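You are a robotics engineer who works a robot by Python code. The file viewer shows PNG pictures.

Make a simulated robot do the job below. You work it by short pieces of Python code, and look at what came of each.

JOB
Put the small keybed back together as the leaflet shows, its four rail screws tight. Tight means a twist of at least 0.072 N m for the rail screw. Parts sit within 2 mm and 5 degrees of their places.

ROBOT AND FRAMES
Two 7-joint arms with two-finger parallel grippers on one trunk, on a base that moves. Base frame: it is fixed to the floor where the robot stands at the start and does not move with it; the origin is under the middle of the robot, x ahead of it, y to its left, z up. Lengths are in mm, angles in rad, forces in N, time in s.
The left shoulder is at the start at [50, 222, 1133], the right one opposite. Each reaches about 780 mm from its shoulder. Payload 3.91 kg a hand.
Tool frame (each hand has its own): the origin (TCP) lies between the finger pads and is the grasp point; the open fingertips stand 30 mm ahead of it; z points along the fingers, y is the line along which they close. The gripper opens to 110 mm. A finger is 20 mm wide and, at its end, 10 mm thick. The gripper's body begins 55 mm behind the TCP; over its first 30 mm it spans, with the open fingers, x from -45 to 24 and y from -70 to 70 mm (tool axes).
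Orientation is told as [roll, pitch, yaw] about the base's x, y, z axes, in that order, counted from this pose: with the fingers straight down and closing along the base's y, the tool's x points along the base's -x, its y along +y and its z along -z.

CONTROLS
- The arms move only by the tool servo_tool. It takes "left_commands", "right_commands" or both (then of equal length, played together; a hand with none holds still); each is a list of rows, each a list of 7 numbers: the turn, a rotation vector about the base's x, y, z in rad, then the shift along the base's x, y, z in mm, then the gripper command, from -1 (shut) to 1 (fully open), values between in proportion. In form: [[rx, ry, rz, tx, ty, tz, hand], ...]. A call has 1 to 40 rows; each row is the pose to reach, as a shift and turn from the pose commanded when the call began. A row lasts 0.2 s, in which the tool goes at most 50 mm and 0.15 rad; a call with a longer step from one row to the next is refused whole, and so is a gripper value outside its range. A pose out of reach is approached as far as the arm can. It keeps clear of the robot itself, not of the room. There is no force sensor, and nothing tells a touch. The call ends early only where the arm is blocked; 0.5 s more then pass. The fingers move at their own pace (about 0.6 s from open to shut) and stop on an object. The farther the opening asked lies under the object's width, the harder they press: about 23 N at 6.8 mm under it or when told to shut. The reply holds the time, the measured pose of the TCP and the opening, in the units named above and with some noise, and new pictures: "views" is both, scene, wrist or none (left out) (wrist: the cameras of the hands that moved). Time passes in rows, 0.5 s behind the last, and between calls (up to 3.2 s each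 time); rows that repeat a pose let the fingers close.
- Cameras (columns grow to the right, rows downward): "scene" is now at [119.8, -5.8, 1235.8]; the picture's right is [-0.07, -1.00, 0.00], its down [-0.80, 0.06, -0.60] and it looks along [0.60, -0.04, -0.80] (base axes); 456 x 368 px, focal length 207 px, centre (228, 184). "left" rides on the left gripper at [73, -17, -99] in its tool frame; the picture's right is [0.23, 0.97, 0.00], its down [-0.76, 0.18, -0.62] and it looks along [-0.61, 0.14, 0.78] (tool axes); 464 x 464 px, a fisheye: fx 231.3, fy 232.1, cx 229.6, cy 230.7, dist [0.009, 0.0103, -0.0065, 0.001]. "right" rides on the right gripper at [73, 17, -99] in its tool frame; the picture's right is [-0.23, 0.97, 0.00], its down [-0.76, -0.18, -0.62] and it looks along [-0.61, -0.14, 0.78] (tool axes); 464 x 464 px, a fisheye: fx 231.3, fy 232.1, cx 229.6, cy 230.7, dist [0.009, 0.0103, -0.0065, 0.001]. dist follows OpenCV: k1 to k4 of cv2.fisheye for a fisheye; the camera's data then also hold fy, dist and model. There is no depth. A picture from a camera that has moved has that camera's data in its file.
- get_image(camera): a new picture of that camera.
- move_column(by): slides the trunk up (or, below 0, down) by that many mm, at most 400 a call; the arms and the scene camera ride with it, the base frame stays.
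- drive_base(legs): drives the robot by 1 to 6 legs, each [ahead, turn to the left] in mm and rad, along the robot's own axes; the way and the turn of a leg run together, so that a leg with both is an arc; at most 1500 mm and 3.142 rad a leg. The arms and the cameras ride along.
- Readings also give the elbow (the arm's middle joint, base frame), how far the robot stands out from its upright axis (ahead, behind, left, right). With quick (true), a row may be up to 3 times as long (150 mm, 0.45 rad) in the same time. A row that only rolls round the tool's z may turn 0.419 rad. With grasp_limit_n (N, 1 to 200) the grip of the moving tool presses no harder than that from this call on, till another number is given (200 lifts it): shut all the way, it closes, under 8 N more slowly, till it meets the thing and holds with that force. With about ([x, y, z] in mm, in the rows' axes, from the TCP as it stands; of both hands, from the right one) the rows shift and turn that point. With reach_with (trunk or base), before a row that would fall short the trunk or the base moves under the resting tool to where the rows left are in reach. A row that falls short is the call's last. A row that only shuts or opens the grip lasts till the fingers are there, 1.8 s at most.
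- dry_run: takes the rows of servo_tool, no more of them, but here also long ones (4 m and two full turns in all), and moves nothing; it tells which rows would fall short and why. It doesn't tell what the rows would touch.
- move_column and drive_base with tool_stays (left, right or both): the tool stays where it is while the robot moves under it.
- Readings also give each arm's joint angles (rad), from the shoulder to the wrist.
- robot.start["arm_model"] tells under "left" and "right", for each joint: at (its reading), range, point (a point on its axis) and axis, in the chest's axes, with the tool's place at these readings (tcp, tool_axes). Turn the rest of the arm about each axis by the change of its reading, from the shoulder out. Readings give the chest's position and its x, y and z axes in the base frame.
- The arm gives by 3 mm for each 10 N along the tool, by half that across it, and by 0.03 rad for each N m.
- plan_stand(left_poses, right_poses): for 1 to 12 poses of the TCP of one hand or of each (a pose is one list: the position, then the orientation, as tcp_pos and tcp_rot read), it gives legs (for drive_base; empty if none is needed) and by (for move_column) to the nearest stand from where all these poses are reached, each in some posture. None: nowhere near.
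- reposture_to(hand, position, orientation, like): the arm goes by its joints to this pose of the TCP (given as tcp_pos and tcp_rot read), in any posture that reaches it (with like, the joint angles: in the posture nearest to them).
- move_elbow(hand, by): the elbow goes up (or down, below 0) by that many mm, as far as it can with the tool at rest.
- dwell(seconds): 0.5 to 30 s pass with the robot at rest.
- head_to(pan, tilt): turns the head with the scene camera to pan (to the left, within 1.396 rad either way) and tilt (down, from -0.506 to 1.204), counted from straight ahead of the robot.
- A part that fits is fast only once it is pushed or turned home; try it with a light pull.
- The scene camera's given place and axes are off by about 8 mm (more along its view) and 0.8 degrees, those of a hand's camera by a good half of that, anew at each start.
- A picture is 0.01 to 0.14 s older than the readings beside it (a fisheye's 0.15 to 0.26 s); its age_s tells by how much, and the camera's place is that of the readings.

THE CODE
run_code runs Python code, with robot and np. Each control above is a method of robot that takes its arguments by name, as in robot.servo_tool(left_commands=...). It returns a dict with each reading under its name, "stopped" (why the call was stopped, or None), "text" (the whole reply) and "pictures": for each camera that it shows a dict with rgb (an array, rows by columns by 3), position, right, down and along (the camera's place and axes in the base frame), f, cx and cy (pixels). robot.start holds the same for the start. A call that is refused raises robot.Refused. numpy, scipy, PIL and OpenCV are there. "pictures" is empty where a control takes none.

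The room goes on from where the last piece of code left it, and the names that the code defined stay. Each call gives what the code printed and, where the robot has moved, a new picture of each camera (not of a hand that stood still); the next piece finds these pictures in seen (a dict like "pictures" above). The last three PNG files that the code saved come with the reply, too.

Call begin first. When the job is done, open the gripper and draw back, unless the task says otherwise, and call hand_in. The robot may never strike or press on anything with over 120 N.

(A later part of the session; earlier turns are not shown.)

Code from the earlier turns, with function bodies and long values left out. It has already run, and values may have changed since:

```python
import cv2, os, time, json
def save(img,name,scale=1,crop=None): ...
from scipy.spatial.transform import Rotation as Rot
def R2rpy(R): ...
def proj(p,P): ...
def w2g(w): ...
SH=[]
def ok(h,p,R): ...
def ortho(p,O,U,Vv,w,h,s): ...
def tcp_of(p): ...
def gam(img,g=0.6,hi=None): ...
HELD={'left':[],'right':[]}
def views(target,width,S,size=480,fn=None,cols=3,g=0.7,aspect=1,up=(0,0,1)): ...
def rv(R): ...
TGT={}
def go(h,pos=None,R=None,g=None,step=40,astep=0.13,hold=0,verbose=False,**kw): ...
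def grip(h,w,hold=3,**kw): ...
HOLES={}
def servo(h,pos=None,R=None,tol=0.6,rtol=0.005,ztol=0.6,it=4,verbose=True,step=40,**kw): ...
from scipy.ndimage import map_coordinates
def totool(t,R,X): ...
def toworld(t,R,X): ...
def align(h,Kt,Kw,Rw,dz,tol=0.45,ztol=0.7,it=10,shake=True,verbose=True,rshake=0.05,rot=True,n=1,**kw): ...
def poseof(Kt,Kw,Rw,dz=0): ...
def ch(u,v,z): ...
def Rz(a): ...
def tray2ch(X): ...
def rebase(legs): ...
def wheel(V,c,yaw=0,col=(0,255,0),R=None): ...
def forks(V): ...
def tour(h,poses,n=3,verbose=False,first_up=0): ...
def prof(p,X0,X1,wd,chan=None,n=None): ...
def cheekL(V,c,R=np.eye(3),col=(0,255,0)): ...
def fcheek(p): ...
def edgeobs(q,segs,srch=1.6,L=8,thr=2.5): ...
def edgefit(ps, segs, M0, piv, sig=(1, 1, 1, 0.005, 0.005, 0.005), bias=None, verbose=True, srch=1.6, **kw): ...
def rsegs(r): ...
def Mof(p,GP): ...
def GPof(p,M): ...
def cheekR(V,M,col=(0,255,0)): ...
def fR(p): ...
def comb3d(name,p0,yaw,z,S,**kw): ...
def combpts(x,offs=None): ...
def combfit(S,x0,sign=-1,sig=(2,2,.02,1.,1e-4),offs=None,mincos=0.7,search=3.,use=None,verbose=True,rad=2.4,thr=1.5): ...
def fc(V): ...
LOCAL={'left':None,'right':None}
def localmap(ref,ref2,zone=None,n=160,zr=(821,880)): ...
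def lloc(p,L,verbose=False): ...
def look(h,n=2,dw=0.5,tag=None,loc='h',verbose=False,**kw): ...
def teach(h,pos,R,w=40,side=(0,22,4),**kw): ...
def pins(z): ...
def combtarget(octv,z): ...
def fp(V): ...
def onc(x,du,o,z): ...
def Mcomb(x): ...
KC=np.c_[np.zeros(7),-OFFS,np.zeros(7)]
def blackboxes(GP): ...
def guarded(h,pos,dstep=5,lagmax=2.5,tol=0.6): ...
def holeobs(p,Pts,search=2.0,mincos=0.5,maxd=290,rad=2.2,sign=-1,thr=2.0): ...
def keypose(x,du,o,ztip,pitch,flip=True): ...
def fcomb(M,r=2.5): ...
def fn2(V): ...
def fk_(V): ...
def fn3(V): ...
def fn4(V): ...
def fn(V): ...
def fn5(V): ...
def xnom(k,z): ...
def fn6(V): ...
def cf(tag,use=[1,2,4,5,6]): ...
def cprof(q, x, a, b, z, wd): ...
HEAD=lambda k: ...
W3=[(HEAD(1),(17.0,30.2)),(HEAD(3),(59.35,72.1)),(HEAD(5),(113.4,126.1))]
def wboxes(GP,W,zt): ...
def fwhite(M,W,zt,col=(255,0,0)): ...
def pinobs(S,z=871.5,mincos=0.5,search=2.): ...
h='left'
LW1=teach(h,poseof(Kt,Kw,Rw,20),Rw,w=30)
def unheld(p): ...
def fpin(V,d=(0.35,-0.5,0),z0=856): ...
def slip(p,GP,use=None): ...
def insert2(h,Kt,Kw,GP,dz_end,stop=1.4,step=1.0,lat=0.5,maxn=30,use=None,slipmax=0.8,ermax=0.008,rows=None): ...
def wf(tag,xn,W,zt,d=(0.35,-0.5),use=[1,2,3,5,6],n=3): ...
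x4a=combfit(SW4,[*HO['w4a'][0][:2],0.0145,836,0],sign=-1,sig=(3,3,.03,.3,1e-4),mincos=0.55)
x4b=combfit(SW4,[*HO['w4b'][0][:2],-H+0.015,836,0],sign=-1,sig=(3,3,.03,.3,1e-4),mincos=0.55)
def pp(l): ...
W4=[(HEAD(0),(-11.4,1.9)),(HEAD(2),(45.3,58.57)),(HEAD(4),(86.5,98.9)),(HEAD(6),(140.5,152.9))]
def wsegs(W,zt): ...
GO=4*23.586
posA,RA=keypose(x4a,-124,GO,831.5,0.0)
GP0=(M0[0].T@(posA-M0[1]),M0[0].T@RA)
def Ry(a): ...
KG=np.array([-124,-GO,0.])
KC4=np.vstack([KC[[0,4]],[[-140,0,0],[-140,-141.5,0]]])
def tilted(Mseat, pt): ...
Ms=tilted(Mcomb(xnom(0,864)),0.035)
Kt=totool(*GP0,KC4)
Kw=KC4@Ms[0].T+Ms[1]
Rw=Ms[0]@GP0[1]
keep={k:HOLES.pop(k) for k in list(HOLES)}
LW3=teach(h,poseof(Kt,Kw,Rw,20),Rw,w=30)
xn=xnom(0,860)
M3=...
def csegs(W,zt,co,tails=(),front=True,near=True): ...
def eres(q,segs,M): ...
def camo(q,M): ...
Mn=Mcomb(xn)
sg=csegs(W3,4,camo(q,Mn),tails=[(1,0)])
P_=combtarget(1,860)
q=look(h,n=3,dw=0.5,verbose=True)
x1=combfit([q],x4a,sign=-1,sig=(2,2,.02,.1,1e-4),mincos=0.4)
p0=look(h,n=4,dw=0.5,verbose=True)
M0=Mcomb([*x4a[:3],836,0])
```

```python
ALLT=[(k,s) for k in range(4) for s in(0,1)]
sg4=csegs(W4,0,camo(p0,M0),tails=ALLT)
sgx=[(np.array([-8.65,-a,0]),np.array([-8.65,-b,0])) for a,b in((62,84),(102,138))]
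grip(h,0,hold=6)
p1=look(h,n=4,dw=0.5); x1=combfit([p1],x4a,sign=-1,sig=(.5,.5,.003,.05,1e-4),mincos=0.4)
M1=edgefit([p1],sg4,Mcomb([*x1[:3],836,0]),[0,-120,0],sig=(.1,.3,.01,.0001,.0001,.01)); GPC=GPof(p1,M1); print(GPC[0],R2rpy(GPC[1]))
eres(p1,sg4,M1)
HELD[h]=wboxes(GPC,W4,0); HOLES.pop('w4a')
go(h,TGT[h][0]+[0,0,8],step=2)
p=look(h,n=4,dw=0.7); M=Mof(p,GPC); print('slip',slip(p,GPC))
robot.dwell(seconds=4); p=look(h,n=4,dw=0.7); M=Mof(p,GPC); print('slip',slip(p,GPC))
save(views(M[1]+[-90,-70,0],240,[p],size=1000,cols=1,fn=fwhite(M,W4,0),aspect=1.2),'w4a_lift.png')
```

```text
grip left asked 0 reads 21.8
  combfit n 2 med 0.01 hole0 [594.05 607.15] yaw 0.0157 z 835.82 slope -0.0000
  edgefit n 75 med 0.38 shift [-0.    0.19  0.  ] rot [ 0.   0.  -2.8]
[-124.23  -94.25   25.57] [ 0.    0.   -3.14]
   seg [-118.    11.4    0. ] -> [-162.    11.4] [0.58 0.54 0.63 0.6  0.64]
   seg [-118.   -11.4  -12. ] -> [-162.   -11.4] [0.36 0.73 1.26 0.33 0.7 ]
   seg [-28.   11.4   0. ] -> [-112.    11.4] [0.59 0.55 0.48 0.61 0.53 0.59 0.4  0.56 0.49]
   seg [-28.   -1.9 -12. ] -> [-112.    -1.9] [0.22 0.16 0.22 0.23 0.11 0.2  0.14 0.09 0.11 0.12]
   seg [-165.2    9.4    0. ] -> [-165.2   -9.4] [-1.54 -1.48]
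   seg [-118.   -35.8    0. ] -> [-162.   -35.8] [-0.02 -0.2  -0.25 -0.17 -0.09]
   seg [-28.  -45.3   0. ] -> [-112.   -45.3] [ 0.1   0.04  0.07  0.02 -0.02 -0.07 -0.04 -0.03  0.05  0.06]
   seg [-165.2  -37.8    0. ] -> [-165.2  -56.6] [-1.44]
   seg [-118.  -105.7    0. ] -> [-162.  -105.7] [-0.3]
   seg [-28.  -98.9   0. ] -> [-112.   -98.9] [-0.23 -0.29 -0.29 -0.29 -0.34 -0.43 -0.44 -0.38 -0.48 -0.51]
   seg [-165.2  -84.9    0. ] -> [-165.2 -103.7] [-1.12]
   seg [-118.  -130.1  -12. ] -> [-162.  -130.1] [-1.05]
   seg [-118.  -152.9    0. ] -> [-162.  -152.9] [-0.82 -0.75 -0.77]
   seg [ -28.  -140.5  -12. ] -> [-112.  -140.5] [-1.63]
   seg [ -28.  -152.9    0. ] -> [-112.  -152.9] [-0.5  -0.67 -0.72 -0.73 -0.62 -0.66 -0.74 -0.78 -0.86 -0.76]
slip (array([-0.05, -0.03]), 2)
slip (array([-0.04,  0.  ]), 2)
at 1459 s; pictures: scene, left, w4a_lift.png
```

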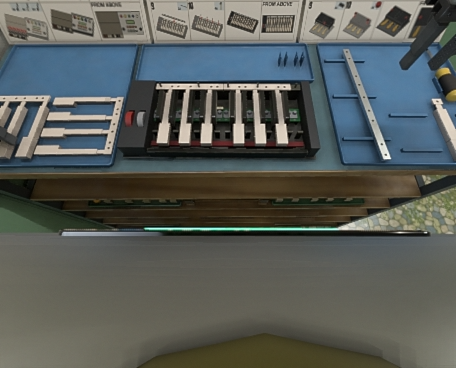

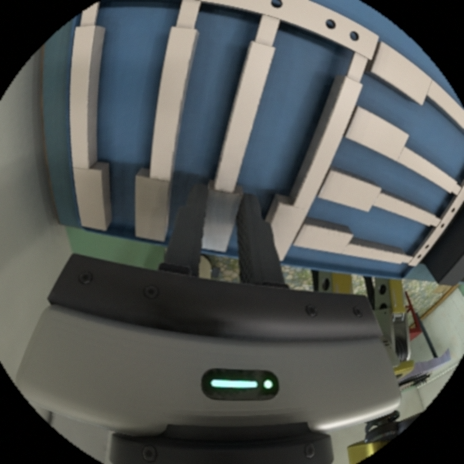

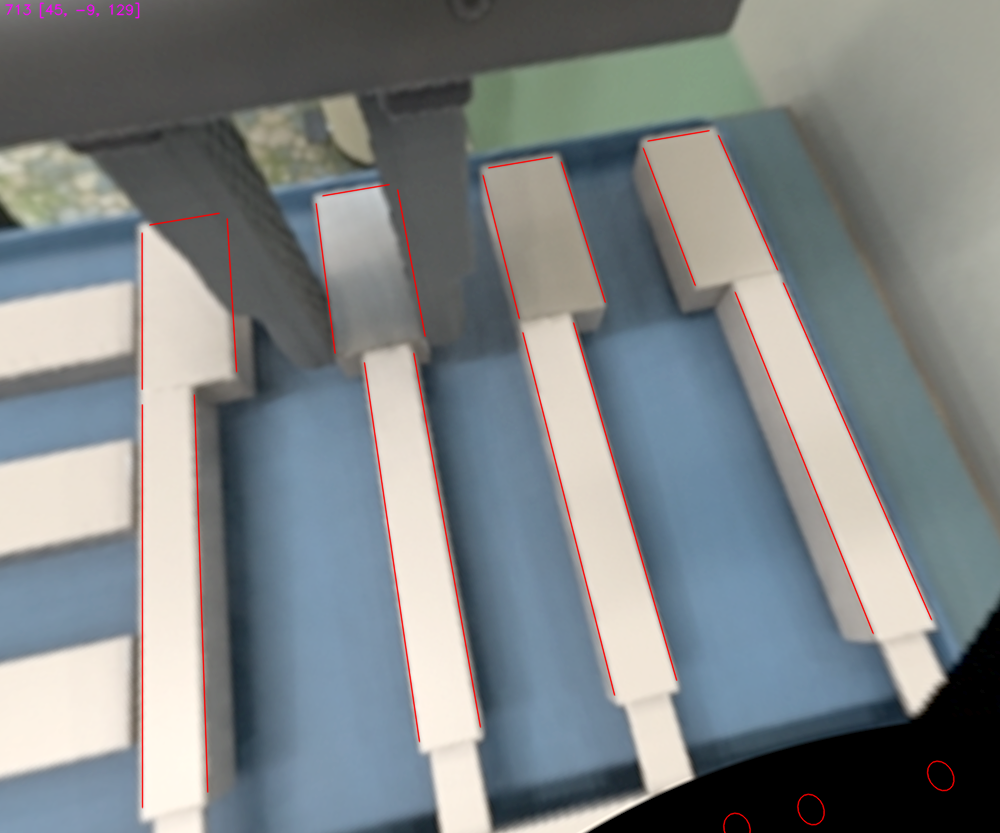

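```python
def fitw(p,segs,M0,holes=True,sig=(1,1,1.5,.004,.004,.01),piv=(-124,-94,0),bright=0.18,verbose=True,srch=1.5,hw=3):
    # joint fit of outline edges (with outward bright bias) and holes
    R,t=M0; sg=np.array(sig,float); x=np.zeros(6); pv=R@np.array(piv,float)+t; u_=unheld(p)
    g=u_['rgb'].astype(np.float32).mean(2)
    for rep in range(3):
        Q=Rot.from_rotvec(x[3:]).as_matrix(); Rr,tr=Q@R,pv+Q@(t-pv)+x[:3]; A_=[];b=[];w0=[]
        for key,c,nn,o,u in edgeobs(u_,[(Rr@a+tr,Rr@b_+tr) for a,b_ in segs],srch=srch if rep==0 else 1.0):
            uv=proj(u_,np.array([c+nn*(o+1.2),c+nn*(o-1.2)])); v=map_coordinates(g,[uv[:,1],uv[:,0]],order=1)
            A_.append(np.r_[nn,np.cross(c-pv,nn)]); b.append(o+bright*np.sign(v[0]-v[1])); w0.append(1)
        ne=len(b); w0=list(np.array(w0)/(0.15*np.sqrt(max(1,ne/20))))
        if holes:
            P_=KC@Rr.T+tr
            for i,bb in holeobs(u_,P_,search=2,mincos=0.4,rad=2.4,thr=1.5):
                if holes is not True and i not in holes: continue
                d=P_[i]-p['position']; n1=np.cross(d,[1,0,0]); n1/=np.linalg.norm(n1); n2=np.cross(d,n1); n2/=np.linalg.norm(n2)
                for nn in(n1,n2): A_.append(np.r_[nn,np.cross(P_[i]-pv,nn)]); b.append(nn@(bb-P_[i])); w0.append(hw)
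        A_=np.array(A_);b=np.array(b); w=np.ones(len(b)); w0=np.array(w0)
        for k in range(6):
            Ws=w*w0; dx=np.linalg.solve((A_*Ws[:,None]).T@(A_*Ws[:,None])+np.diag(sg**-2),(A_*Ws[:,None]).T@(b*Ws)-x*sg**-2); r=A_@dx-b; w=1/np.sqrt(1+(r/max(0.25,0.6**k))**4)
        x+=dx
    if verbose: print('  fitw n',ne,len(b)-ne,'med %.2f'%np.median(np.abs(r)),'holes r',r[ne:].round(2),'shift',x[:3],'rot',(x[3:]*1000).round(1))
    Q=Rot.from_rotvec(x[3:]).as_matrix(); return Q@R,pv+Q@(t-pv)+x[:3]
sg4t=csegs(W4,0,camo(p,M),tails=ALLT,near=False)
M2=fitw(p,sg4t,M); eres(p,sg4t+sgx,M2); G2=GPof(p,M2); print(G2[0],(rv(G2[1]@GPC[1].T)*1000).round(1))
M2=fitw(p,sg4t,M,sig=(1,1,1.5,.0005,.0005,.01))
# same kind of fit for the seated 3-key comb in the reference
q=LW3['ref']; Mn=Mcomb(xnom(0,860)); sg3=csegs(W3,4,camo(q,Mn),tails=[(1,0)],near=False)
M3=fitw(q,sg3,(Mn[0],Mn[1]+[.5,-.6,0]),sig=(1,1,1.5,.0005,.0005,.01),holes=[3,5,6]); eres(q,sg3,M3)
```

```text
fitw n 57 4 med 0.06 holes r [0.06 0.23 0.1  0.17] shift [-0.41 -0.32  0.4 ] rot [0.4 1.4 2.6]
   seg [-118.    11.4    0. ] -> [-162.    11.4] [0.23 0.33 0.26 0.25 0.24]
   seg [-28.   11.4   0. ] -> [-112.    11.4] [0.2  0.2  0.17 0.24 0.27 0.23 0.14 0.16 0.22]
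   seg [-165.2    9.4    0. ] -> [-165.2   -9.4] [-0.32 -0.37]
   seg [-118.   -35.8    0. ] -> [-162.   -35.8] [ 0.14 -0.01 -0.01  0.09  0.31]
   seg [-28.  -45.3   0. ] -> [-112.   -45.3] [0.12 0.08 0.13 0.13 0.1  0.07 0.1  0.21 0.26 0.25]
   seg [-165.2  -37.8    0. ] -> [-165.2  -56.6] [-0.38]
   seg [-118.  -105.7    0. ] -> [-162.  -105.7] [0.12]
   seg [-28.  -98.9   0. ] -> [-112.   -98.9] [-0.1  -0.11 -0.11 -0.08 -0.09 -0.17 -0.13 -0.08 -0.14 -0.17]
   seg [-165.2  -84.9    0. ] -> [-165.2 -103.7] [-0.24]
   seg [-118.  -152.9    0. ] -> [-162.  -152.9] [-0.29 -0.01  0.03]
   seg [ -28.  -152.9    0. ] -> [-112.  -152.9] [-0.21 -0.32 -0.34 -0.29 -0.27 -0.27 -0.26 -0.22 -0.2  -0.19]
   seg [ -8.6 -62.    0. ] -> [ -8.6 -84. ] [0.11]
   seg [  -8.6 -102.     0. ] -> [  -8.6 -138. ] [0.08 0.12 0.08 0.14]
[-123.86  -93.92   25.17] [-0.4 -1.4 -2.6]
  fitw n 57 4 med 0.07 holes r [0.11 0.3  0.17 0.24] shift [-0.52 -0.3   0.37] rot [0.  0.1 2.3]
  fitw n 20 4 med 0.09 holes r [ 1.29 -0.1   1.32  0.07] shift [0.43 0.   0.77] rot [ 0.  -0.  -7.7]
   seg [-118.   -12.2    4. ] -> [-162.   -12.2] [0.2  0.41 0.05 0.46 0.08]
   seg [-165.2  -14.2    4. ] -> [-165.2  -33. ] [-0.3  -0.12]
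   seg [-118.   -59.4    4. ] -> [-162.   -59.4] [0.52 0.28]
   seg [-28.  -59.4   4. ] -> [-112.   -59.4] [0.18 0.27 0.24 0.14 0.18 0.   0.14 0.16 0.16 0.18]
at 1459 s; pictures: none, as the robot has not moved
```

```python
GPC=GPof(p,M2); HELD[h]=wboxes(GPC,W4,0)
def flat(q,M,z,u0=-172,u1=14,o0=-20,o1=170,sc=4,g=0.7):
    O=M[0]@[u1,-o0,z]+M[1]; img=ortho(q,O,-M[0][:,1],-M[0][:,0],o1-o0,u1-u0,sc); img=np.ascontiguousarray(gam(img,g) if g else img)
    return img,(lambda u,o:(int(round(((o-o0)*sc-0.5*0)*16)),int(round(((u1-u)*sc)*16))))
def flatw(q,M,z,Ws,**kw):
    img,px=flat(q,M,z,**kw)
    for W,col in Ws:
        for hd,t in W:
            for o in hd: cv2.line(img,px(-116,o),px(-163,o),col,1,cv2.LINE_AA,4)
            for o in t: cv2.line(img,px(-27,o),px(-112,o),col,1,cv2.LINE_AA,4)
    return img
Mn2=(Mn[0],Mn[1]+[.5,-.6,0])
ia=flatw(LW3['ref'],Mn2,4,[(W3,(255,0,0))],sc=3.7); ib=flatw(LW1['ref'] if 0 else [s for s in SH if s['id']==639][0],(Mn[0],Mn[1]+[.35,-.8,0]),4,[(W3,(255,0,0))],sc=3.7)
save(np.hstack([ia,ib]),'flat1.png')
```

```text
at 1459 s; pictures: flat1.png
```

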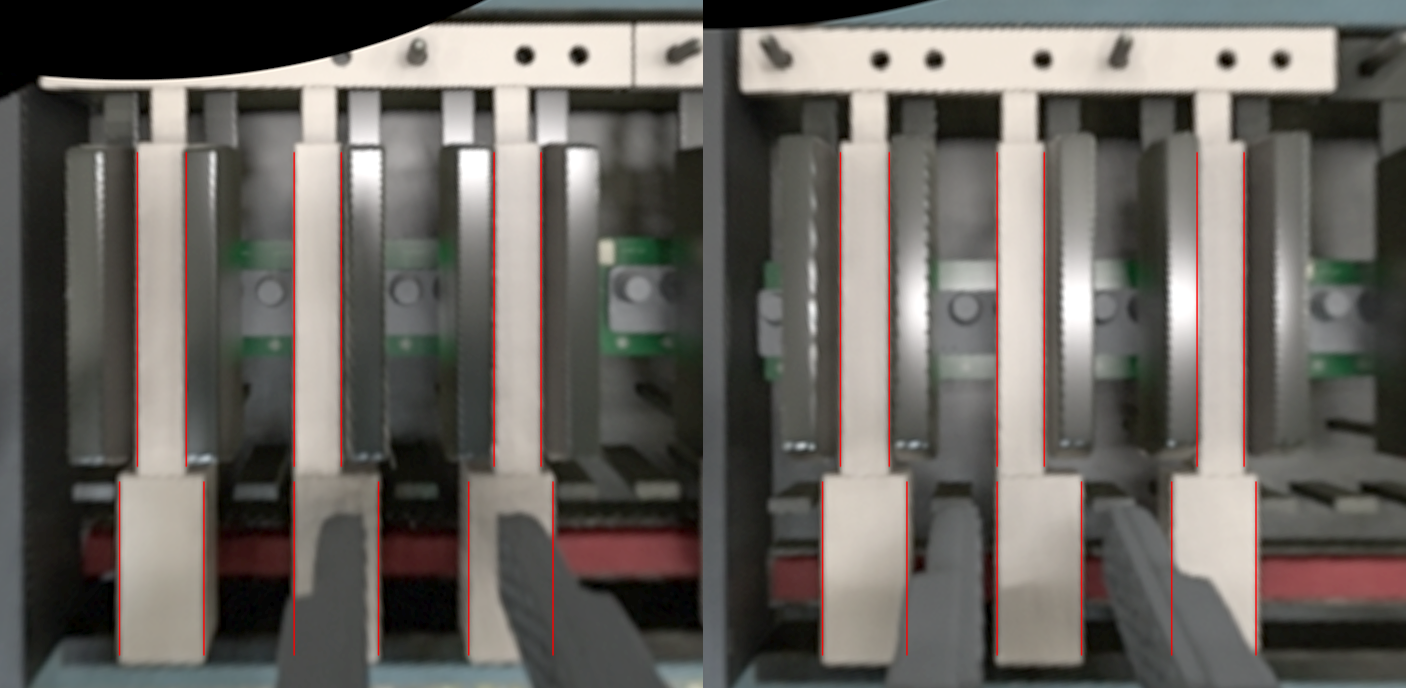

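```python
D=np.array([0.55,-0.45,0])
Ms=tilted((Mn[0],Mcomb(xnom(0,864))[1]+D),0.035); Kt=totool(*GPC,KC4); Kw=KC4@Ms[0].T+Ms[1]; Rw=Ms[0]@GPC[1]
print('tip depth',30-GPC[0][2])
go(h,TGT[h][0]+[0,0,75],step=10)
go(h,poseof(Kt,Kw,Rw,58),Rw,step=20,hold=1)
LOCAL[h]=LW3
go(h,poseof(Kt,Kw,Rw,31),Rw,step=6)
p=look(h,n=2,dw=0.6); print('slip',slip(p,GPC)); fitw(p,sg4t,Mof(p,GPC))
p=align(h,Kt,Kw,Rw,31,tol=0.42,ztol=1.0,it=16)
print(p['e'].round(2))
```

```text
tip depth 4.798249724107627
slip (array([0.93, 0.05]), 2)
  fitw n 57 4 med 0.11 holes r [0.25 0.31 0.3  0.16] shift [ 0.53 -0.1   0.29] rot [-1.  -1.4  0.5]
  align 0 mean [-0.82  0.71  0.44] lat 1.34 latr 0.31 zspread 1.62 er [ 4.3 -7.2  2.9] n (None, 30, 0.14)
  align 1 mean [ 0.18 -0.29 -0.36] lat 0.60 latr 0.27 zspread 0.56 er [3.9 1.3 2.4] n (None, 27, 0.19)
  align 2 mean [-0.21  0.45 -0.05] lat 0.73 latr 0.29 zspread 0.73 er [3.5 2.9 2.6] n (None, 28, 0.19)
  align 3 mean [-0.15  0.07  0.15] lat 0.41 latr 0.29 zspread 0.73 er [3.8 2.6 2.6] n (None, 27, 0.14)
  align 4 mean [ 0.54 -0.37  0.35] lat 0.96 latr 0.38 zspread 0.77 er [-4.7  0.8 -3.4] n (None, 26, 0.19)
  align 5 mean [-0.1  -0.14  0.84] lat 0.37 latr 0.22 zspread 0.74 er [ 3.1 -2.2  2.1] n (None, 16, 0.15)
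  align 6 mean [-0.12 -0.02 -0.45] lat 0.30 latr 0.22 zspread 0.58 er [ 2.9 -1.2  2. ] n (None, 18, 0.14)
[[-0.24  0.12 -0.19]
 [-0.05  0.13 -0.46]
 [-0.25 -0.17 -0.37]
 [ 0.04 -0.17 -0.77]]
at 1477 s; pictures: scene, left
```

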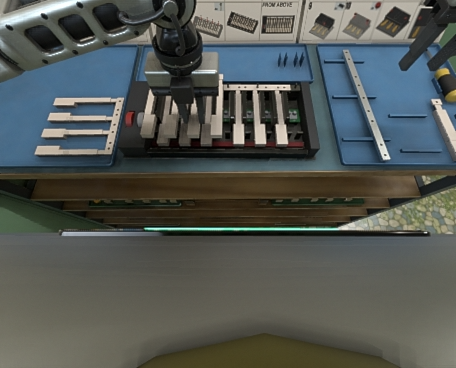

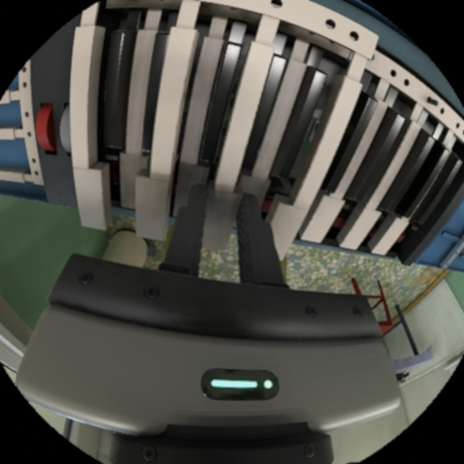

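```python
p=look(h,n=4,dw=0.5); pl=[s for s in SH if s['id']==713][0]
ims=[]
for s in(pl,p):
    M=Mof(s,GPC); ims.append(flatw(s,M,0,[(W4,(255,0,0))],sc=3.7))
    print(s['id']); eres(s,sgx+[(np.array([8.65,-110,0]),np.array([8.65,-150,0]))]+[(np.array([-165.2,-hd[0]-2,0]),np.array([-165.2,-hd[1]+2,0])) for hd,t in W4[:3]]+[(np.array([-24.5,-t[0]-0.3,0]),np.array([-24.5,-t[0]-1.8,0])) for hd,t in W4],M)
save(np.hstack(ims),'flat2.png')
```

```text
713
   seg [ -8.6 -62.    0. ] -> [ -8.6 -84. ] [0.19]
   seg [  -8.6 -102.     0. ] -> [  -8.6 -138. ] [0.17 0.2  0.17 0.24]
   seg [   8.6 -110.     0. ] -> [   8.6 -150. ] [0.04 0.04 0.1 ]
   seg [-165.2    9.4    0. ] -> [-165.2   -9.4] [-0.35 -0.44]
   seg [-165.2  -37.8    0. ] -> [-165.2  -56.6] [-0.36]
   seg [-165.2  -84.9    0. ] -> [-165.2 -103.7] [-0.24]
   seg [-24.5 -45.6   0. ] -> [-24.5 -47.1] [0.14]
   seg [-24.5 -86.8   0. ] -> [-24.5 -88.3] [0.11]
   seg [ -24.5 -140.8    0. ] -> [ -24.5 -142.3] [-0.06]
722
   seg [ -8.6 -62.    0. ] -> [ -8.6 -84. ] [0.28]
   seg [  -8.6 -102.     0. ] -> [  -8.6 -138. ] [0.36 0.4  0.35 0.5 ]
   seg [   8.6 -110.     0. ] -> [   8.6 -150. ] [0.07 0.05 0.14]
   seg [-165.2    9.4    0. ] -> [-165.2   -9.4] [-0.03 -0.13]
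   seg [-165.2  -37.8    0. ] -> [-165.2  -56.6] [-0.03]
   seg [-165.2  -84.9    0. ] -> [-165.2 -103.7] [0.94]
   seg [-24.5 -45.6   0. ] -> [-24.5 -47.1] [0.08]
   seg [-24.5 -86.8   0. ] -> [-24.5 -88.3] [0.05]
   seg [ -24.5 -140.8    0. ] -> [ -24.5 -142.3] [0.]
at 1477 s; pictures: scene, flat2.png
```

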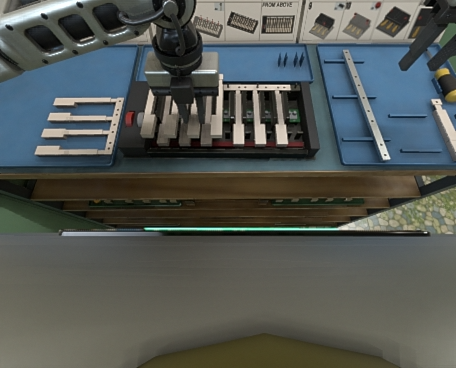

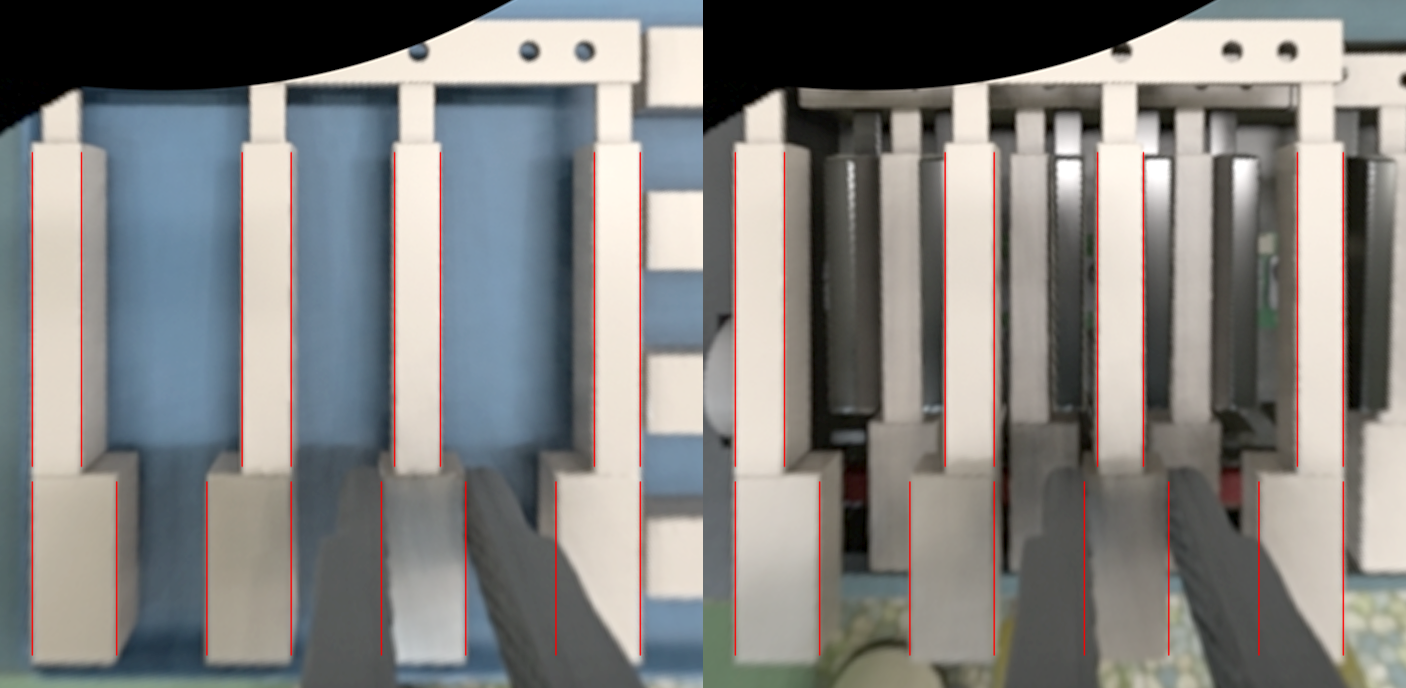

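```python
sgs=[(np.array([8.65,-105,0]),np.array([8.65,-150,0]))]+[(np.array([-24.5,-t[0]-0.3,0]),np.array([-24.5,-t[0]-1.8,0])) for hd,t in W4[1:]]
sgy=[(np.array([-28,11.4,0]),np.array([-112,11.4,0])),(np.array([-28,-152.9,0]),np.array([-112,-152.9,0]))]
slip_h=slip
def slip4(p,GP,use=None):
    M=Mof(p,GP); u_=unheld(p); out=[]
    for sg,ax in((sgs,0),(sgy,1)):
        v=[o*nn[ax]/max(nn[ax]**2,0.3) for key,c,nn,o,u in edgeobs(u_,[(M[0]@a+M[1],M[0]@b+M[1]) for a,b in sg],srch=2.0)]
        out.append(np.median(v) if v else np.nan)
    return np.round(out,2),0
slip=slip4
p=insert2(h,Kt,Kw,GPC,23,step=2,lat=0.6,stop=1.8,slipmax=0.6)
p=insert2(h,Kt,Kw,GPC,13.3,step=1,lat=0.55,stop=1.8,slipmax=0.6)
print(p['e'].round(2))
save(flatw(p,Mof(p,GPC),0,[],sc=5.5,g=0.9),'w4a_ins1.png')
```

```text
ins [-0.07 -0.18 28.89] lat 0.41 lag -0.29 er [ 3.7 -1.   2.3] slip [-0.02  0.06] 0 (None, 27, 0.16)
  ins [-0.1 -0.2 26.7] lat 0.40 lag -0.48 er [ 3.2 -1.3  1.8] slip [-0.01 -0.11] 0 (None, 26, 0.16)
  ins [-0.11 -0.19 24.57] lat 0.40 lag -0.60 er [ 3.1 -1.1  1.9] slip [-0.03 -0.31] 0 (None, 29, 0.11)
  ins [-0.07 -0.2  22.9 ] lat 0.38 lag -0.26 er [ 2.9 -1.2  1.8] slip [-0.02 -0.28] 0 (None, 29, 0.12)
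  reached
  ins [-0.04 -0.37 21.31] lat 0.54 lag -0.87 er [ 2.9 -1.3  2. ] slip [-0.01  0.01] 0 (None, 29, 0.13)
  ins [-0.1  -0.41 20.07] lat 0.60 lag -1.11 er [ 2.6 -1.6  2. ] slip [-0.02 -0.01] 0 (None, 29, 0.1)
  ins [-0.05 -0.42 20.12] lat 0.58 lag -0.05 er [ 3.  -1.3  1.8] slip [-0.03  0.  ] 0 (None, 29, 0.09)
  ins [-1.   -0.36 18.69] lat 1.21 lag -0.49 er [ 3.  -1.4  1.9] slip [-0.03 -0.02] 0 (None, 29, 0.11)
  ins [-0.01 -0.25 17.45] lat 0.42 lag -0.70 er [ 2.4 -1.2  2. ] slip [-0.03  0.07] 0 (None, 28, 0.1)
  ins [ 0.87 -0.41 16.27] lat 1.12 lag -0.86 er [ 2.3 -1.1  1.5] slip [-0.04  0.24] 0 (None, 28, 0.11)
  ins [-0.22 -0.42 16.08] lat 0.65 lag -0.11 er [ 2.6 -1.8  1.9] slip [-0.04  0.24] 0 (None, 27, 0.11)
  ins [-0.18 -0.38 14.13] lat 0.58 lag -1.03 er [ 2.4 -1.5  1.8] slip [-0.05  0.31] 0 (None, 29, 0.12)
  ins [-0.14 -0.42 14.25] lat 0.60 lag 0.08 er [ 2.4 -1.6  1.7] slip [-0.02  0.31] 0 (None, 29, 0.11)
  ins [-0.18 -0.47 13.  ] lat 0.68 lag -0.18 er [ 2.5 -1.8  1.9] slip [-0.03  0.3 ] 0 (None, 29, 0.15)
  reached
[[-0.28 -0.34 13.28]
 [-0.11 -0.33 13.05]
 [-0.29 -0.61 13.02]
 [-0.03 -0.61 12.67]]
at 1492 s; pictures: scene, left, w4a_ins1.png
```

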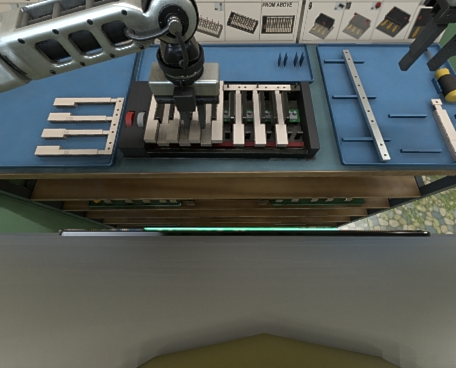

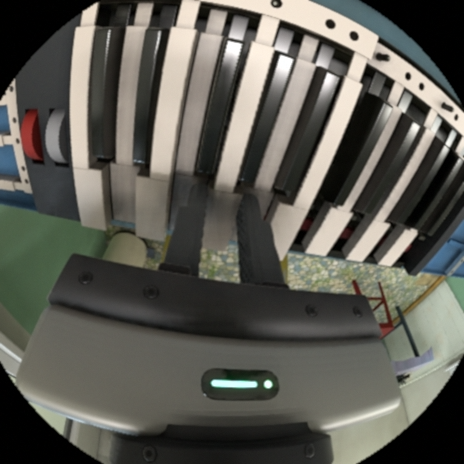

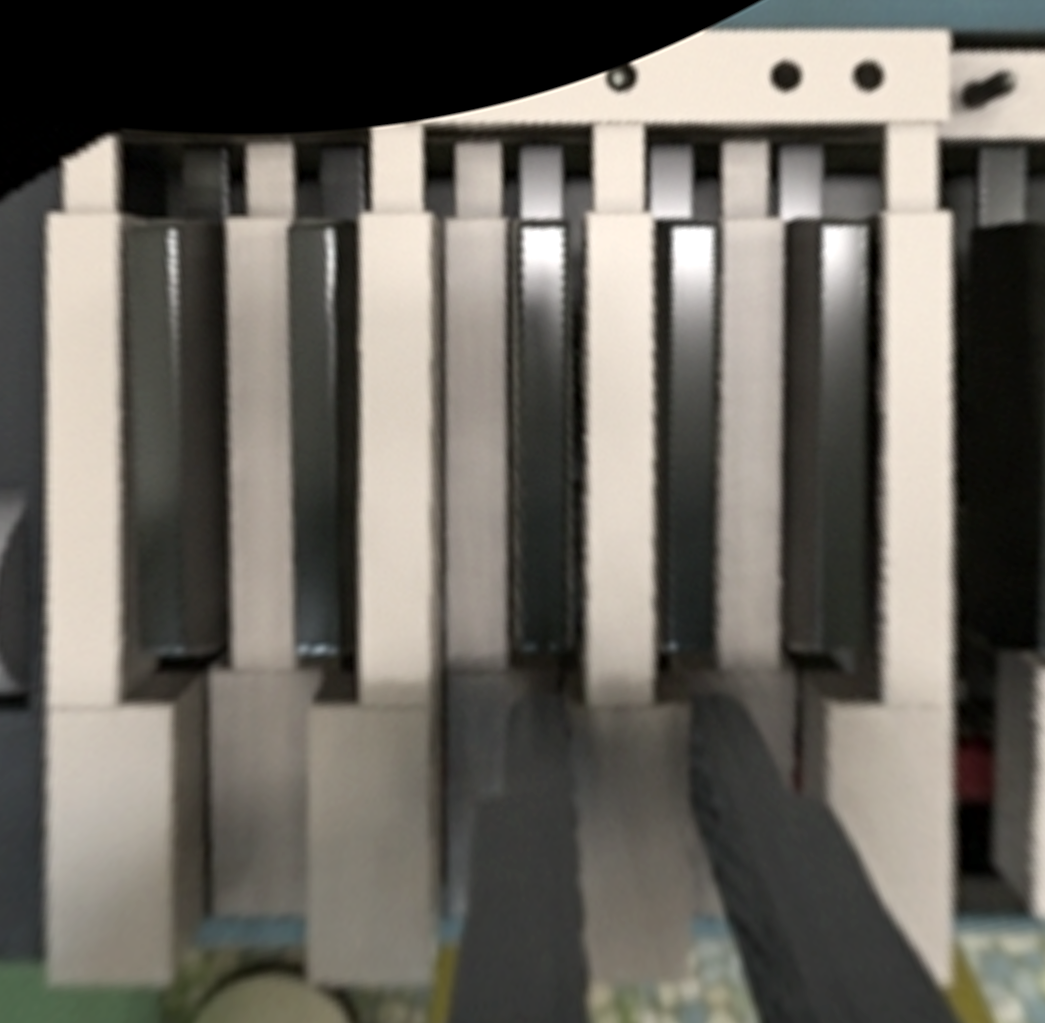

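```python
p=insert2(h,Kt,Kw,GPC,5.6,step=1,lat=0.75,stop=1.3,slipmax=0.6)
print(p['e'].round(2))
save(flatw(p,Mof(p,GPC),0,[],sc=5.5,g=0.9),'w4a_ins2.png')
```

```text
ins [-0.15 -0.44 11.87] lat 0.61 lag -0.31 er [ 2.6 -1.7  1.6] slip [-0.01  0.  ] 0 (None, 30, 0.13)
  ins [-0.21 -0.41 10.65] lat 0.61 lag -0.53 er [ 2.1 -2.1  1.7] slip [0.03 0.  ] 0 (None, 30, 0.16)
  ins [-0.22 -0.44 10.48] lat 0.65 lag 0.34 er [ 2.2 -1.3  1.7] slip [0.05 0.01] 0 (None, 28, 0.18)
  ins [-0.25 -0.4   9.29] lat 0.62 lag 0.16 er [ 2.  -1.   1.6] slip [0.11 0.01] 0 (None, 29, 0.19)
  ins [-0.17  0.07  7.57] lat 0.33 lag -0.61 er [ 1.8 -2.1  1.7] slip [ 0.16 -0.01] 0 (None, 31, 0.23)
  ins [-0.15 -0.02  7.64] lat 0.28 lag 0.48 er [ 1.7 -1.9  1.6] slip [ 0.16 -0.03] 0 (None, 27, 0.2)
  ins [ 0.01 -0.05  6.18] lat 0.23 lag 0.03 er [ 1.7 -1.8  1.7] slip [0.19 0.04] 0 (None, 31, 0.22)
  ins [-0.03 -0.06  6.18] lat 0.23 lag 0.94 er [ 1.4 -3.7  1.8] slip [0.19 0.05] 0 (None, 34, 0.26)
  ins [-0.06 -0.06  6.09] lat 0.25 lag 1.85 er [ 0.6 -4.1  1.8] slip [0.19 0.02] 0 (None, 33, 0.22)
  reached
[[-0.15  0.06  6.41]
 [ 0.02  0.06  6.35]
 [-0.17 -0.19  5.84]
 [ 0.08 -0.19  5.75]]
at 1501 s; pictures: scene, left, w4a_ins2.png
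```

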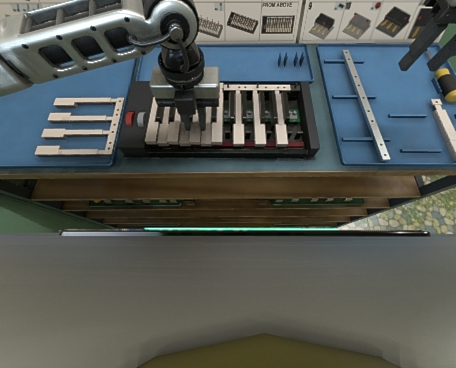

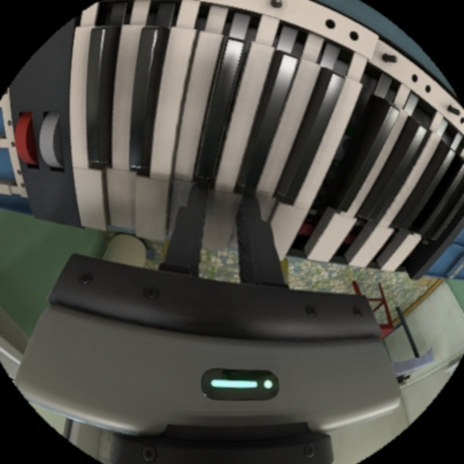

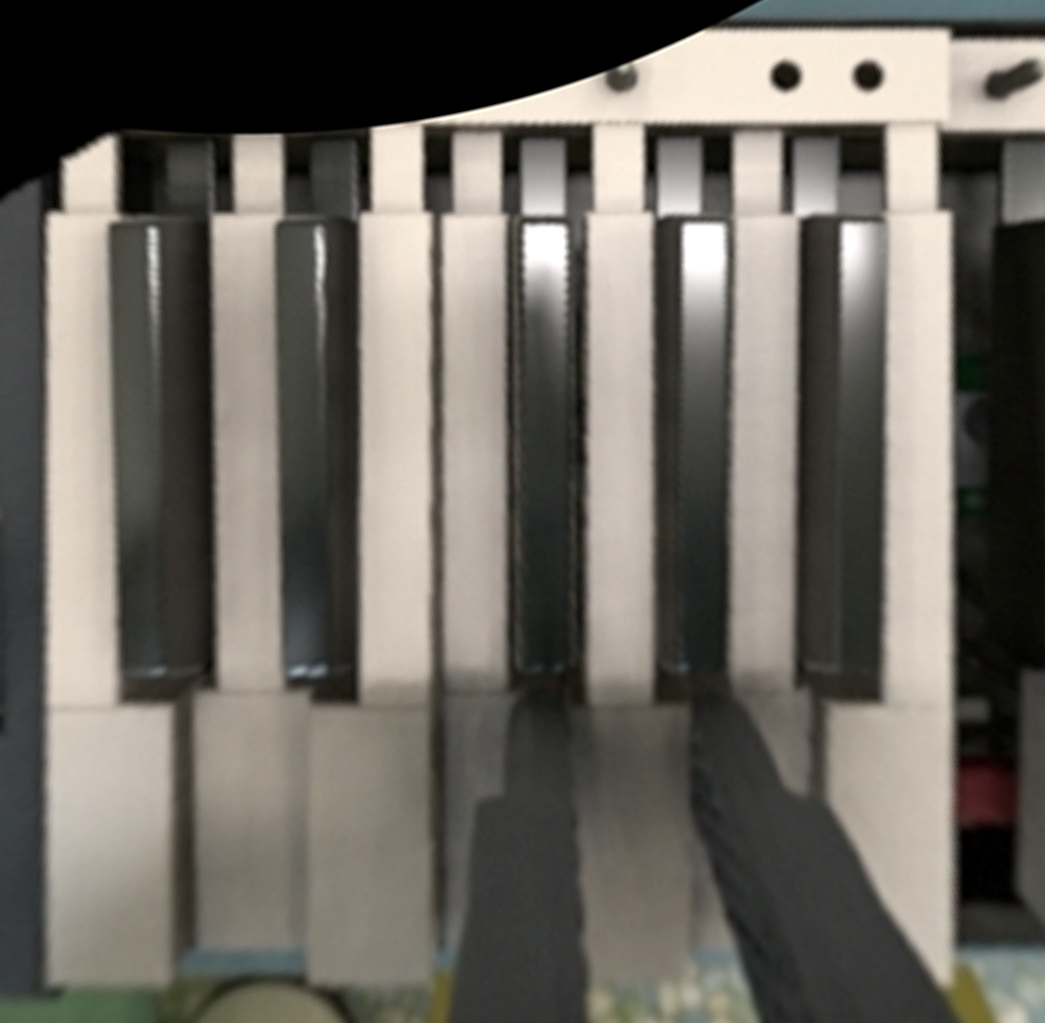

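```python
go(h,TGT[h][0]+[0,0,2.5],step=1.3)
p=look(h,n=1,dw=0.5); print((toworld(*tcp_of(p),Kt)-Kw).mean(0))
grip(h,21.3,hold=6); pa=look(h,n=2,dw=0.5)
grip(h,25,hold=6); pb=look(h,n=2,dw=0.5); HELD[h]=[]
go(h,TGT[h][0]+[0,0,14],step=3); q=look(h,n=4,dw=0.6,verbose=True)
Mn4=(Mn[0],Mcomb(xnom(0,864))[1]+D)
save(np.hstack([flatw(s,Mn4,0,[],sc=3.7,g=0.9) for s in(pa,q)]),'w4a_rel.png')
P_=combtarget(0,864)+D; print([(i,(b-P_[i])[:2].round(2)) for i,b in holeobs(q,P_,mincos=0.3,rad=2.4)])
```

```text
[-0.16 -0.36  6.86]
  grip left asked 21.3 reads 21.6
  grip left asked 25 reads 24.8
  lloc n 51 med 0.13 d [ 0.13  0.22 -0.22] [ 0.45 -0.23 -0.25] vs hloc [ 0.13  0.22 -0.22]
[(4, array([0.03, 0.12])), (5, array([0.21, 0.21])), (6, array([0.32, 0.27]))]
at 1508 s; pictures: scene, left, w4a_rel.png
```

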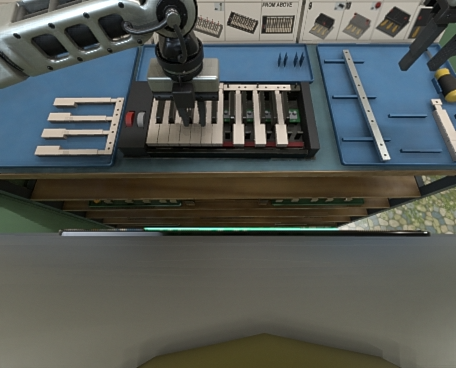

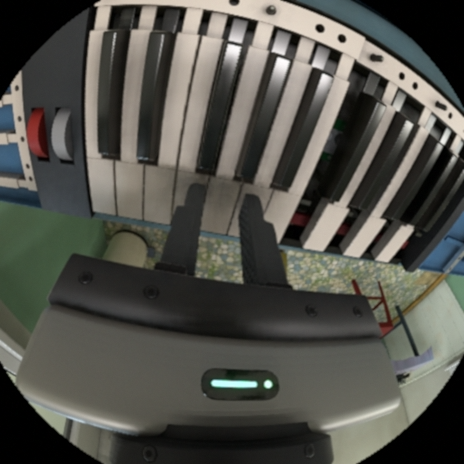

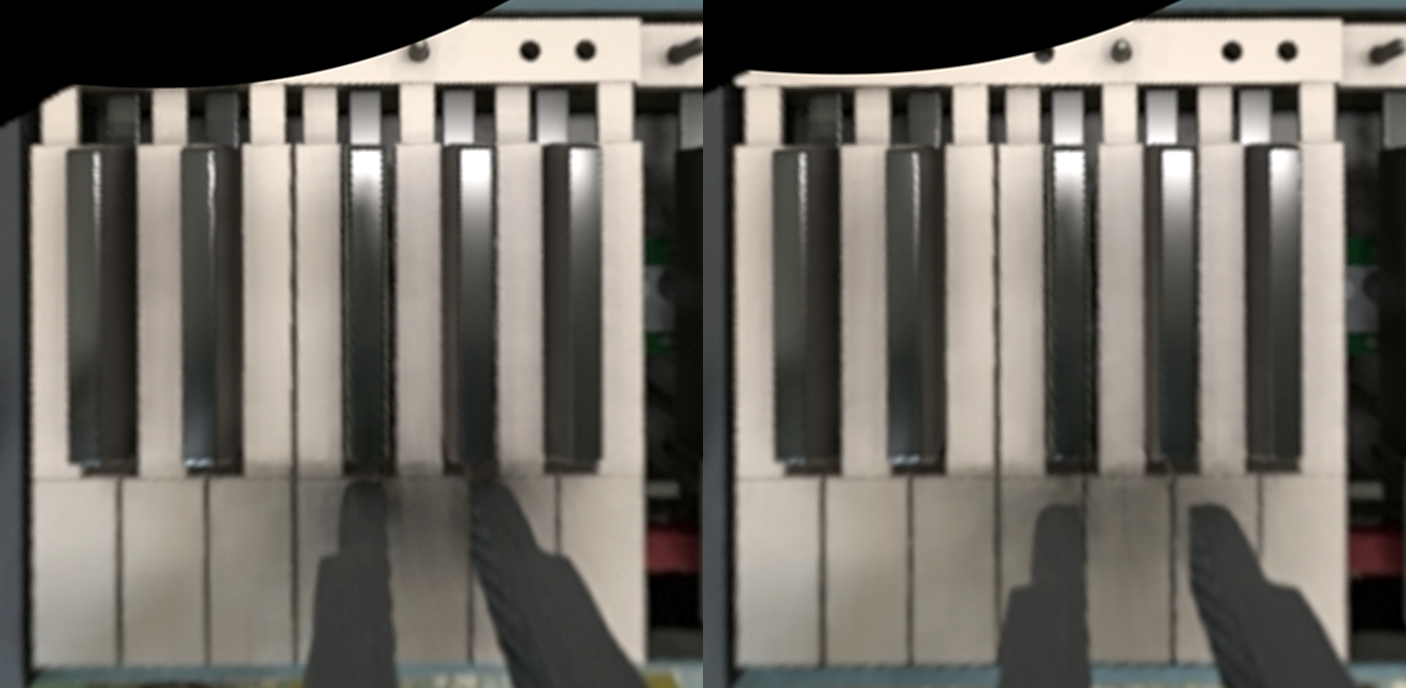

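```python
LOCAL[h]=None; go(h,TGT[h][0]+[0,0,60],step=15)
posA,RA=keypose(x4b,-124,GO,831.7,0.0); M0=Mcomb([*x4b[:3],836,0]); GP0=(M0[0].T@(posA-M0[1]),M0[0].T@RA); print(posA,R2rpy(RA),ok(h,posA,RA),GP0[0])
Ms=tilted(Mcomb(xnom(1,864)),0.035); Kt=totool(*GP0,KC4); Kw=KC4@Ms[0].T+Ms[1]; Rw=Ms[0]@GP0[1]
keep={k:HOLES.pop(k) for k in list(HOLES)}; HOLES['rail']=keep['rail']
LW4=teach(h,poseof(Kt,Kw,Rw,20),Rw,w=30)
HOLES.update(keep)
q=LW4['ref']; print(pinobs([q,SH[-2]],mincos=0.4).round(2))
Mn=Mcomb(xnom(1,860)); eres(q,csegs(W3,4,camo(q,Mn),tails=[(1,0)])+sgx,Mn)
P_=combtarget(1,860); print([(i,(b-P_[i])[:2].round(2)) for i,b in holeobs(q,P_,mincos=0.3,rad=2.4)])
Ml=Mcomb(xnom(0,864)); eres(q,[(np.array([-28,-152.9,0]),np.array([-162,-152.9,0])),(np.array([-28,-152.9,-12]),np.array([-162,-152.9,-12])),(np.array([-120,-129.7,0]),np.array([-162,-129.7,0]))],Ml)
save(flatw(q,(Mn[0],Mn[1]+[.5,-.6,0]),4,[(W3,(255,0,0))],sc=5,o0=-45,o1=195,g=0.8),'flat3.png')
```

```text
[501.15 404.45 861.7 ] [0.   0.   1.59] (True, 'every row is in reach') [-124.    -94.34   25.7 ]
  local map 79 z [842.65 854.98 860.1  866.67 875.45]
[[754.     4.     0.07  -0.33]
 [753.     4.     0.58  -1.02]]
   seg [-118.   -12.2    4. ] -> [-162.   -12.2] [0.1  0.2  0.01 0.44 0.07]
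   seg [-118.  -35.   -8.] -> [-162.  -35.] [-1.23 -1.04 -1.23 -1.43 -1.11]
   seg [-165.2  -14.2    4. ] -> [-165.2  -33. ] [-0.02  0.07]
   seg [-118.   -59.4    4. ] -> [-162.   -59.4] [-0.11 -0.29]
   seg [-28.  -59.4   4. ] -> [-112.   -59.4] [-1.16 -1.05 -1.09 -0.95 -0.85 -0.97 -0.76 -0.72 -0.68 -0.52]
   seg [-118.  -106.5   -8. ] -> [-162.  -106.5] [-0.41 -0.23 -0.48 -0.43 -0.12]
   seg [-118.  -129.3    4. ] -> [-162.  -129.3] [-1.49]
   seg [ -8.6 -62.    0. ] -> [ -8.6 -84. ] [1.09 0.73]
   seg [  -8.6 -102.     0. ] -> [  -8.6 -138. ] [0.79 1.07 0.95 0.73]
[(5, array([ 0.73, -0.59])), (6, array([ 0.8 , -0.63]))]
   seg [ -28.  -152.9    0. ] -> [-162.  -152.9] [-0.51 -0.52 -0.49 -0.54 -0.71 -0.45 -0.44 -0.83 -0.76 -0.52 -0.81 -0.83 -0.9  -0.48 -0.73 -0.86]
   seg [ -28.  -152.9  -12. ] -> [-162.  -152.9] [-0.59 -0.71 -0.62 -0.51 -0.63 -0.88 -1.   -0.95 -1.49 -1.32 -1.55 -1.44 -1.44 -1.34 -1.62]
   seg [-120.  -129.7    0. ] -> [-162.  -129.7] [-1.32 -1.31 -1.31 -1.37 -1.32]
at 1515 s; pictures: scene, left, flat3.png
```

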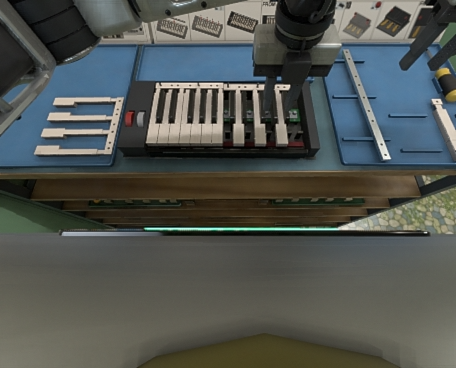

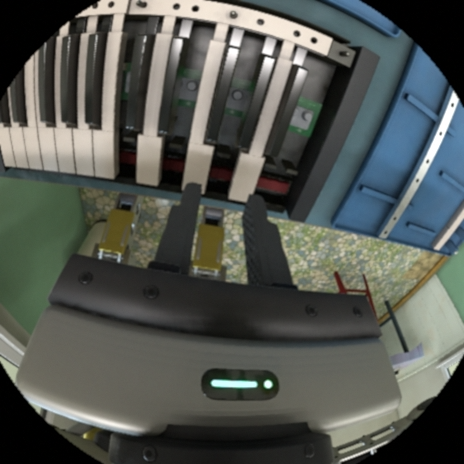

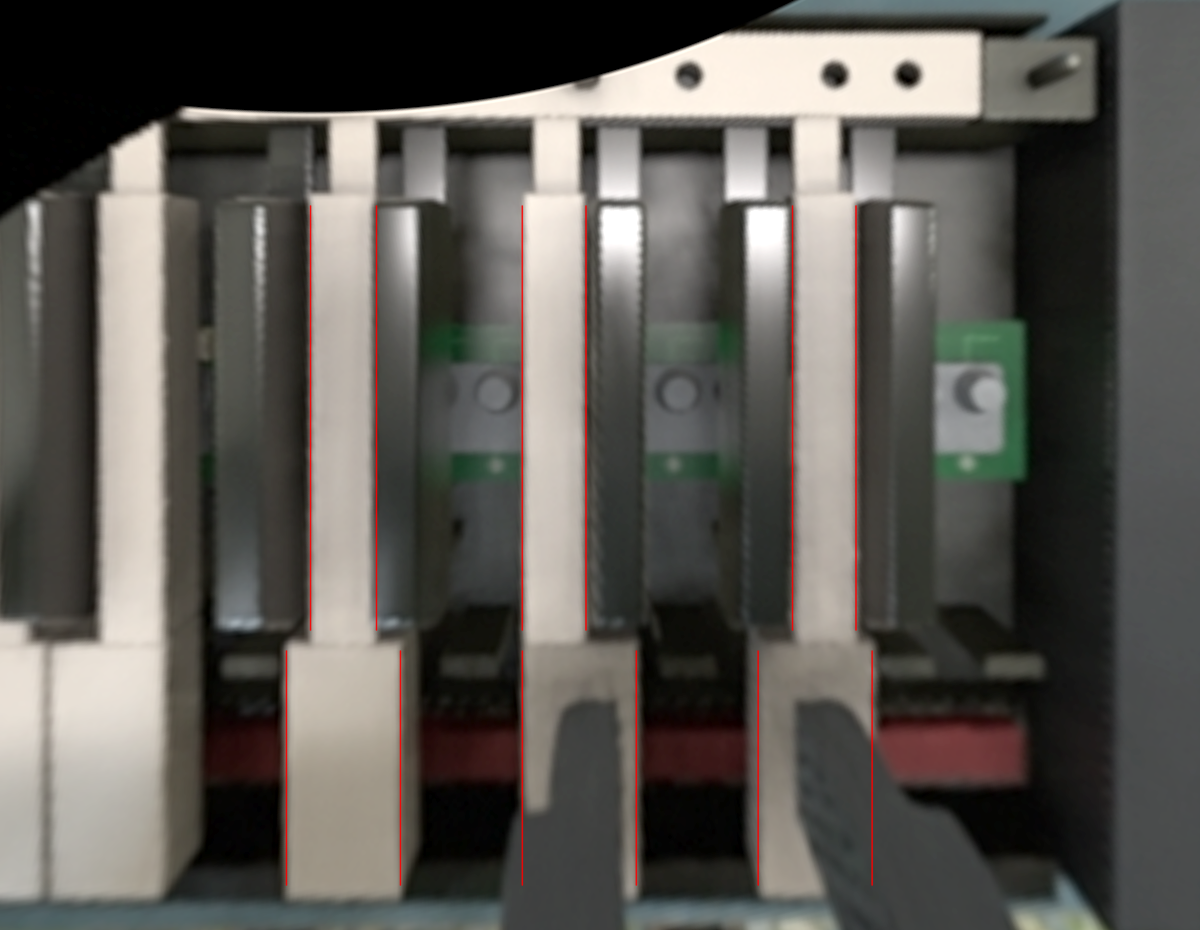

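```python
go(h,[500,200,990],[0,0,np.pi]); go(h,[500,380,990],[0,0,2.3]); go(h,posA+[0,0,70],RA,g=w2g(30))
p=servo(h,posA+[0,0,20],RA,step=12,rtol=0.004,it=6)
q=look(h,n=3,dw=0.5,verbose=True)
M0=fitw(q,csegs(W4,0,camo(q,M0),tails=ALLT,near=False),M0,sig=(1,1,1,.0005,.0005,.01)); assert np.abs(M0[1]-[*x4b[:2],836]).max()<1.5
p=guarded(h,posA,tol=0.5)
p0=look(h,n=4,dw=0.5,verbose=True); M0=fitw(p0,sg4t,M0,sig=(1,1,1,.0005,.0005,.01)); print(GPof(p0,M0)[0],R2rpy(GPof(p0,M0)[1]))
grip(h,0,hold=6)
p1=look(h,n=4,dw=0.5); M1=fitw(p1,sg4t,M0,sig=(1,1,1,.0005,.0005,.01)); GPC=GPof(p1,M1); print(GPC[0],R2rpy(GPC[1]))
HELD[h]=wboxes(GPC,W4,0); HOLES.pop('w4b')
go(h,TGT[h][0]+[0,0,8],step=2)
p=look(h,n=4,dw=0.7); M=fitw(p,sg4t,Mof(p,GPC)); GPC=GPof(p,M); print(GPC[0],R2rpy(GPC[1]),slip(p,GPC))
save(flatw(p,M,0,[(W4,(255,0,0))],sc=4.5,g=0.9),'w4b_lift.png')
```

```text
servo left 1 at [501.18 404.37 881.57] e [ 0.03 -0.08 -0.13] [-2.3 -3.3  1. ] n 3
  hloc n 3 res [0.09 0.1  0.09] d [ 0.12 -0.06 -0.4 ] [ 0.02 -0.06 -0.06]
  fitw n 61 6 med 0.06 holes r [-0.06 -0.02 -0.12 -0.01 -0.09  0.01] shift [0.1  0.15 0.09] rot [ 0.1 -0.  -0.3]
  servo left 2 at [501.27 404.45 862.08] e [0.12 0.01 0.38] [-1.4 -4.5  0.9] n 2
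  hloc n 2 res [0.07 0.08] d [ 0.19 -0.11 -0.13] [ 0.04 -0.02 -0.08]
  fitw n 58 4 med 0.05 holes r [-0.12 -0.02 -0.08 -0.01] shift [-0.14 -0.11 -0.4 ] rot [ 0.1 -0.   0.2]
[-124.    -94.2    26.37] [-0.    0.   -3.14]
  grip left asked 0 reads 21.4
  fitw n 57 4 med 0.05 holes r [-0.13 -0.03 -0.09 -0.03] shift [ 0.01  0.   -0.02] rot [ 0.1 -0.  -0. ]
[-123.99  -94.19   26.35] [-0.    0.   -3.14]
  fitw n 57 4 med 0.05 holes r [-0.04 -0.03 -0.   -0.03] shift [-0.02 -0.1   0.06] rot [ 1.5 -0.2 -0.1]
[-124.13  -94.15   26.3 ] [-0.    0.   -3.14] (array([-0.  , -0.01]), 0)
at 1534 s; pictures: scene, left, w4b_lift.png
```

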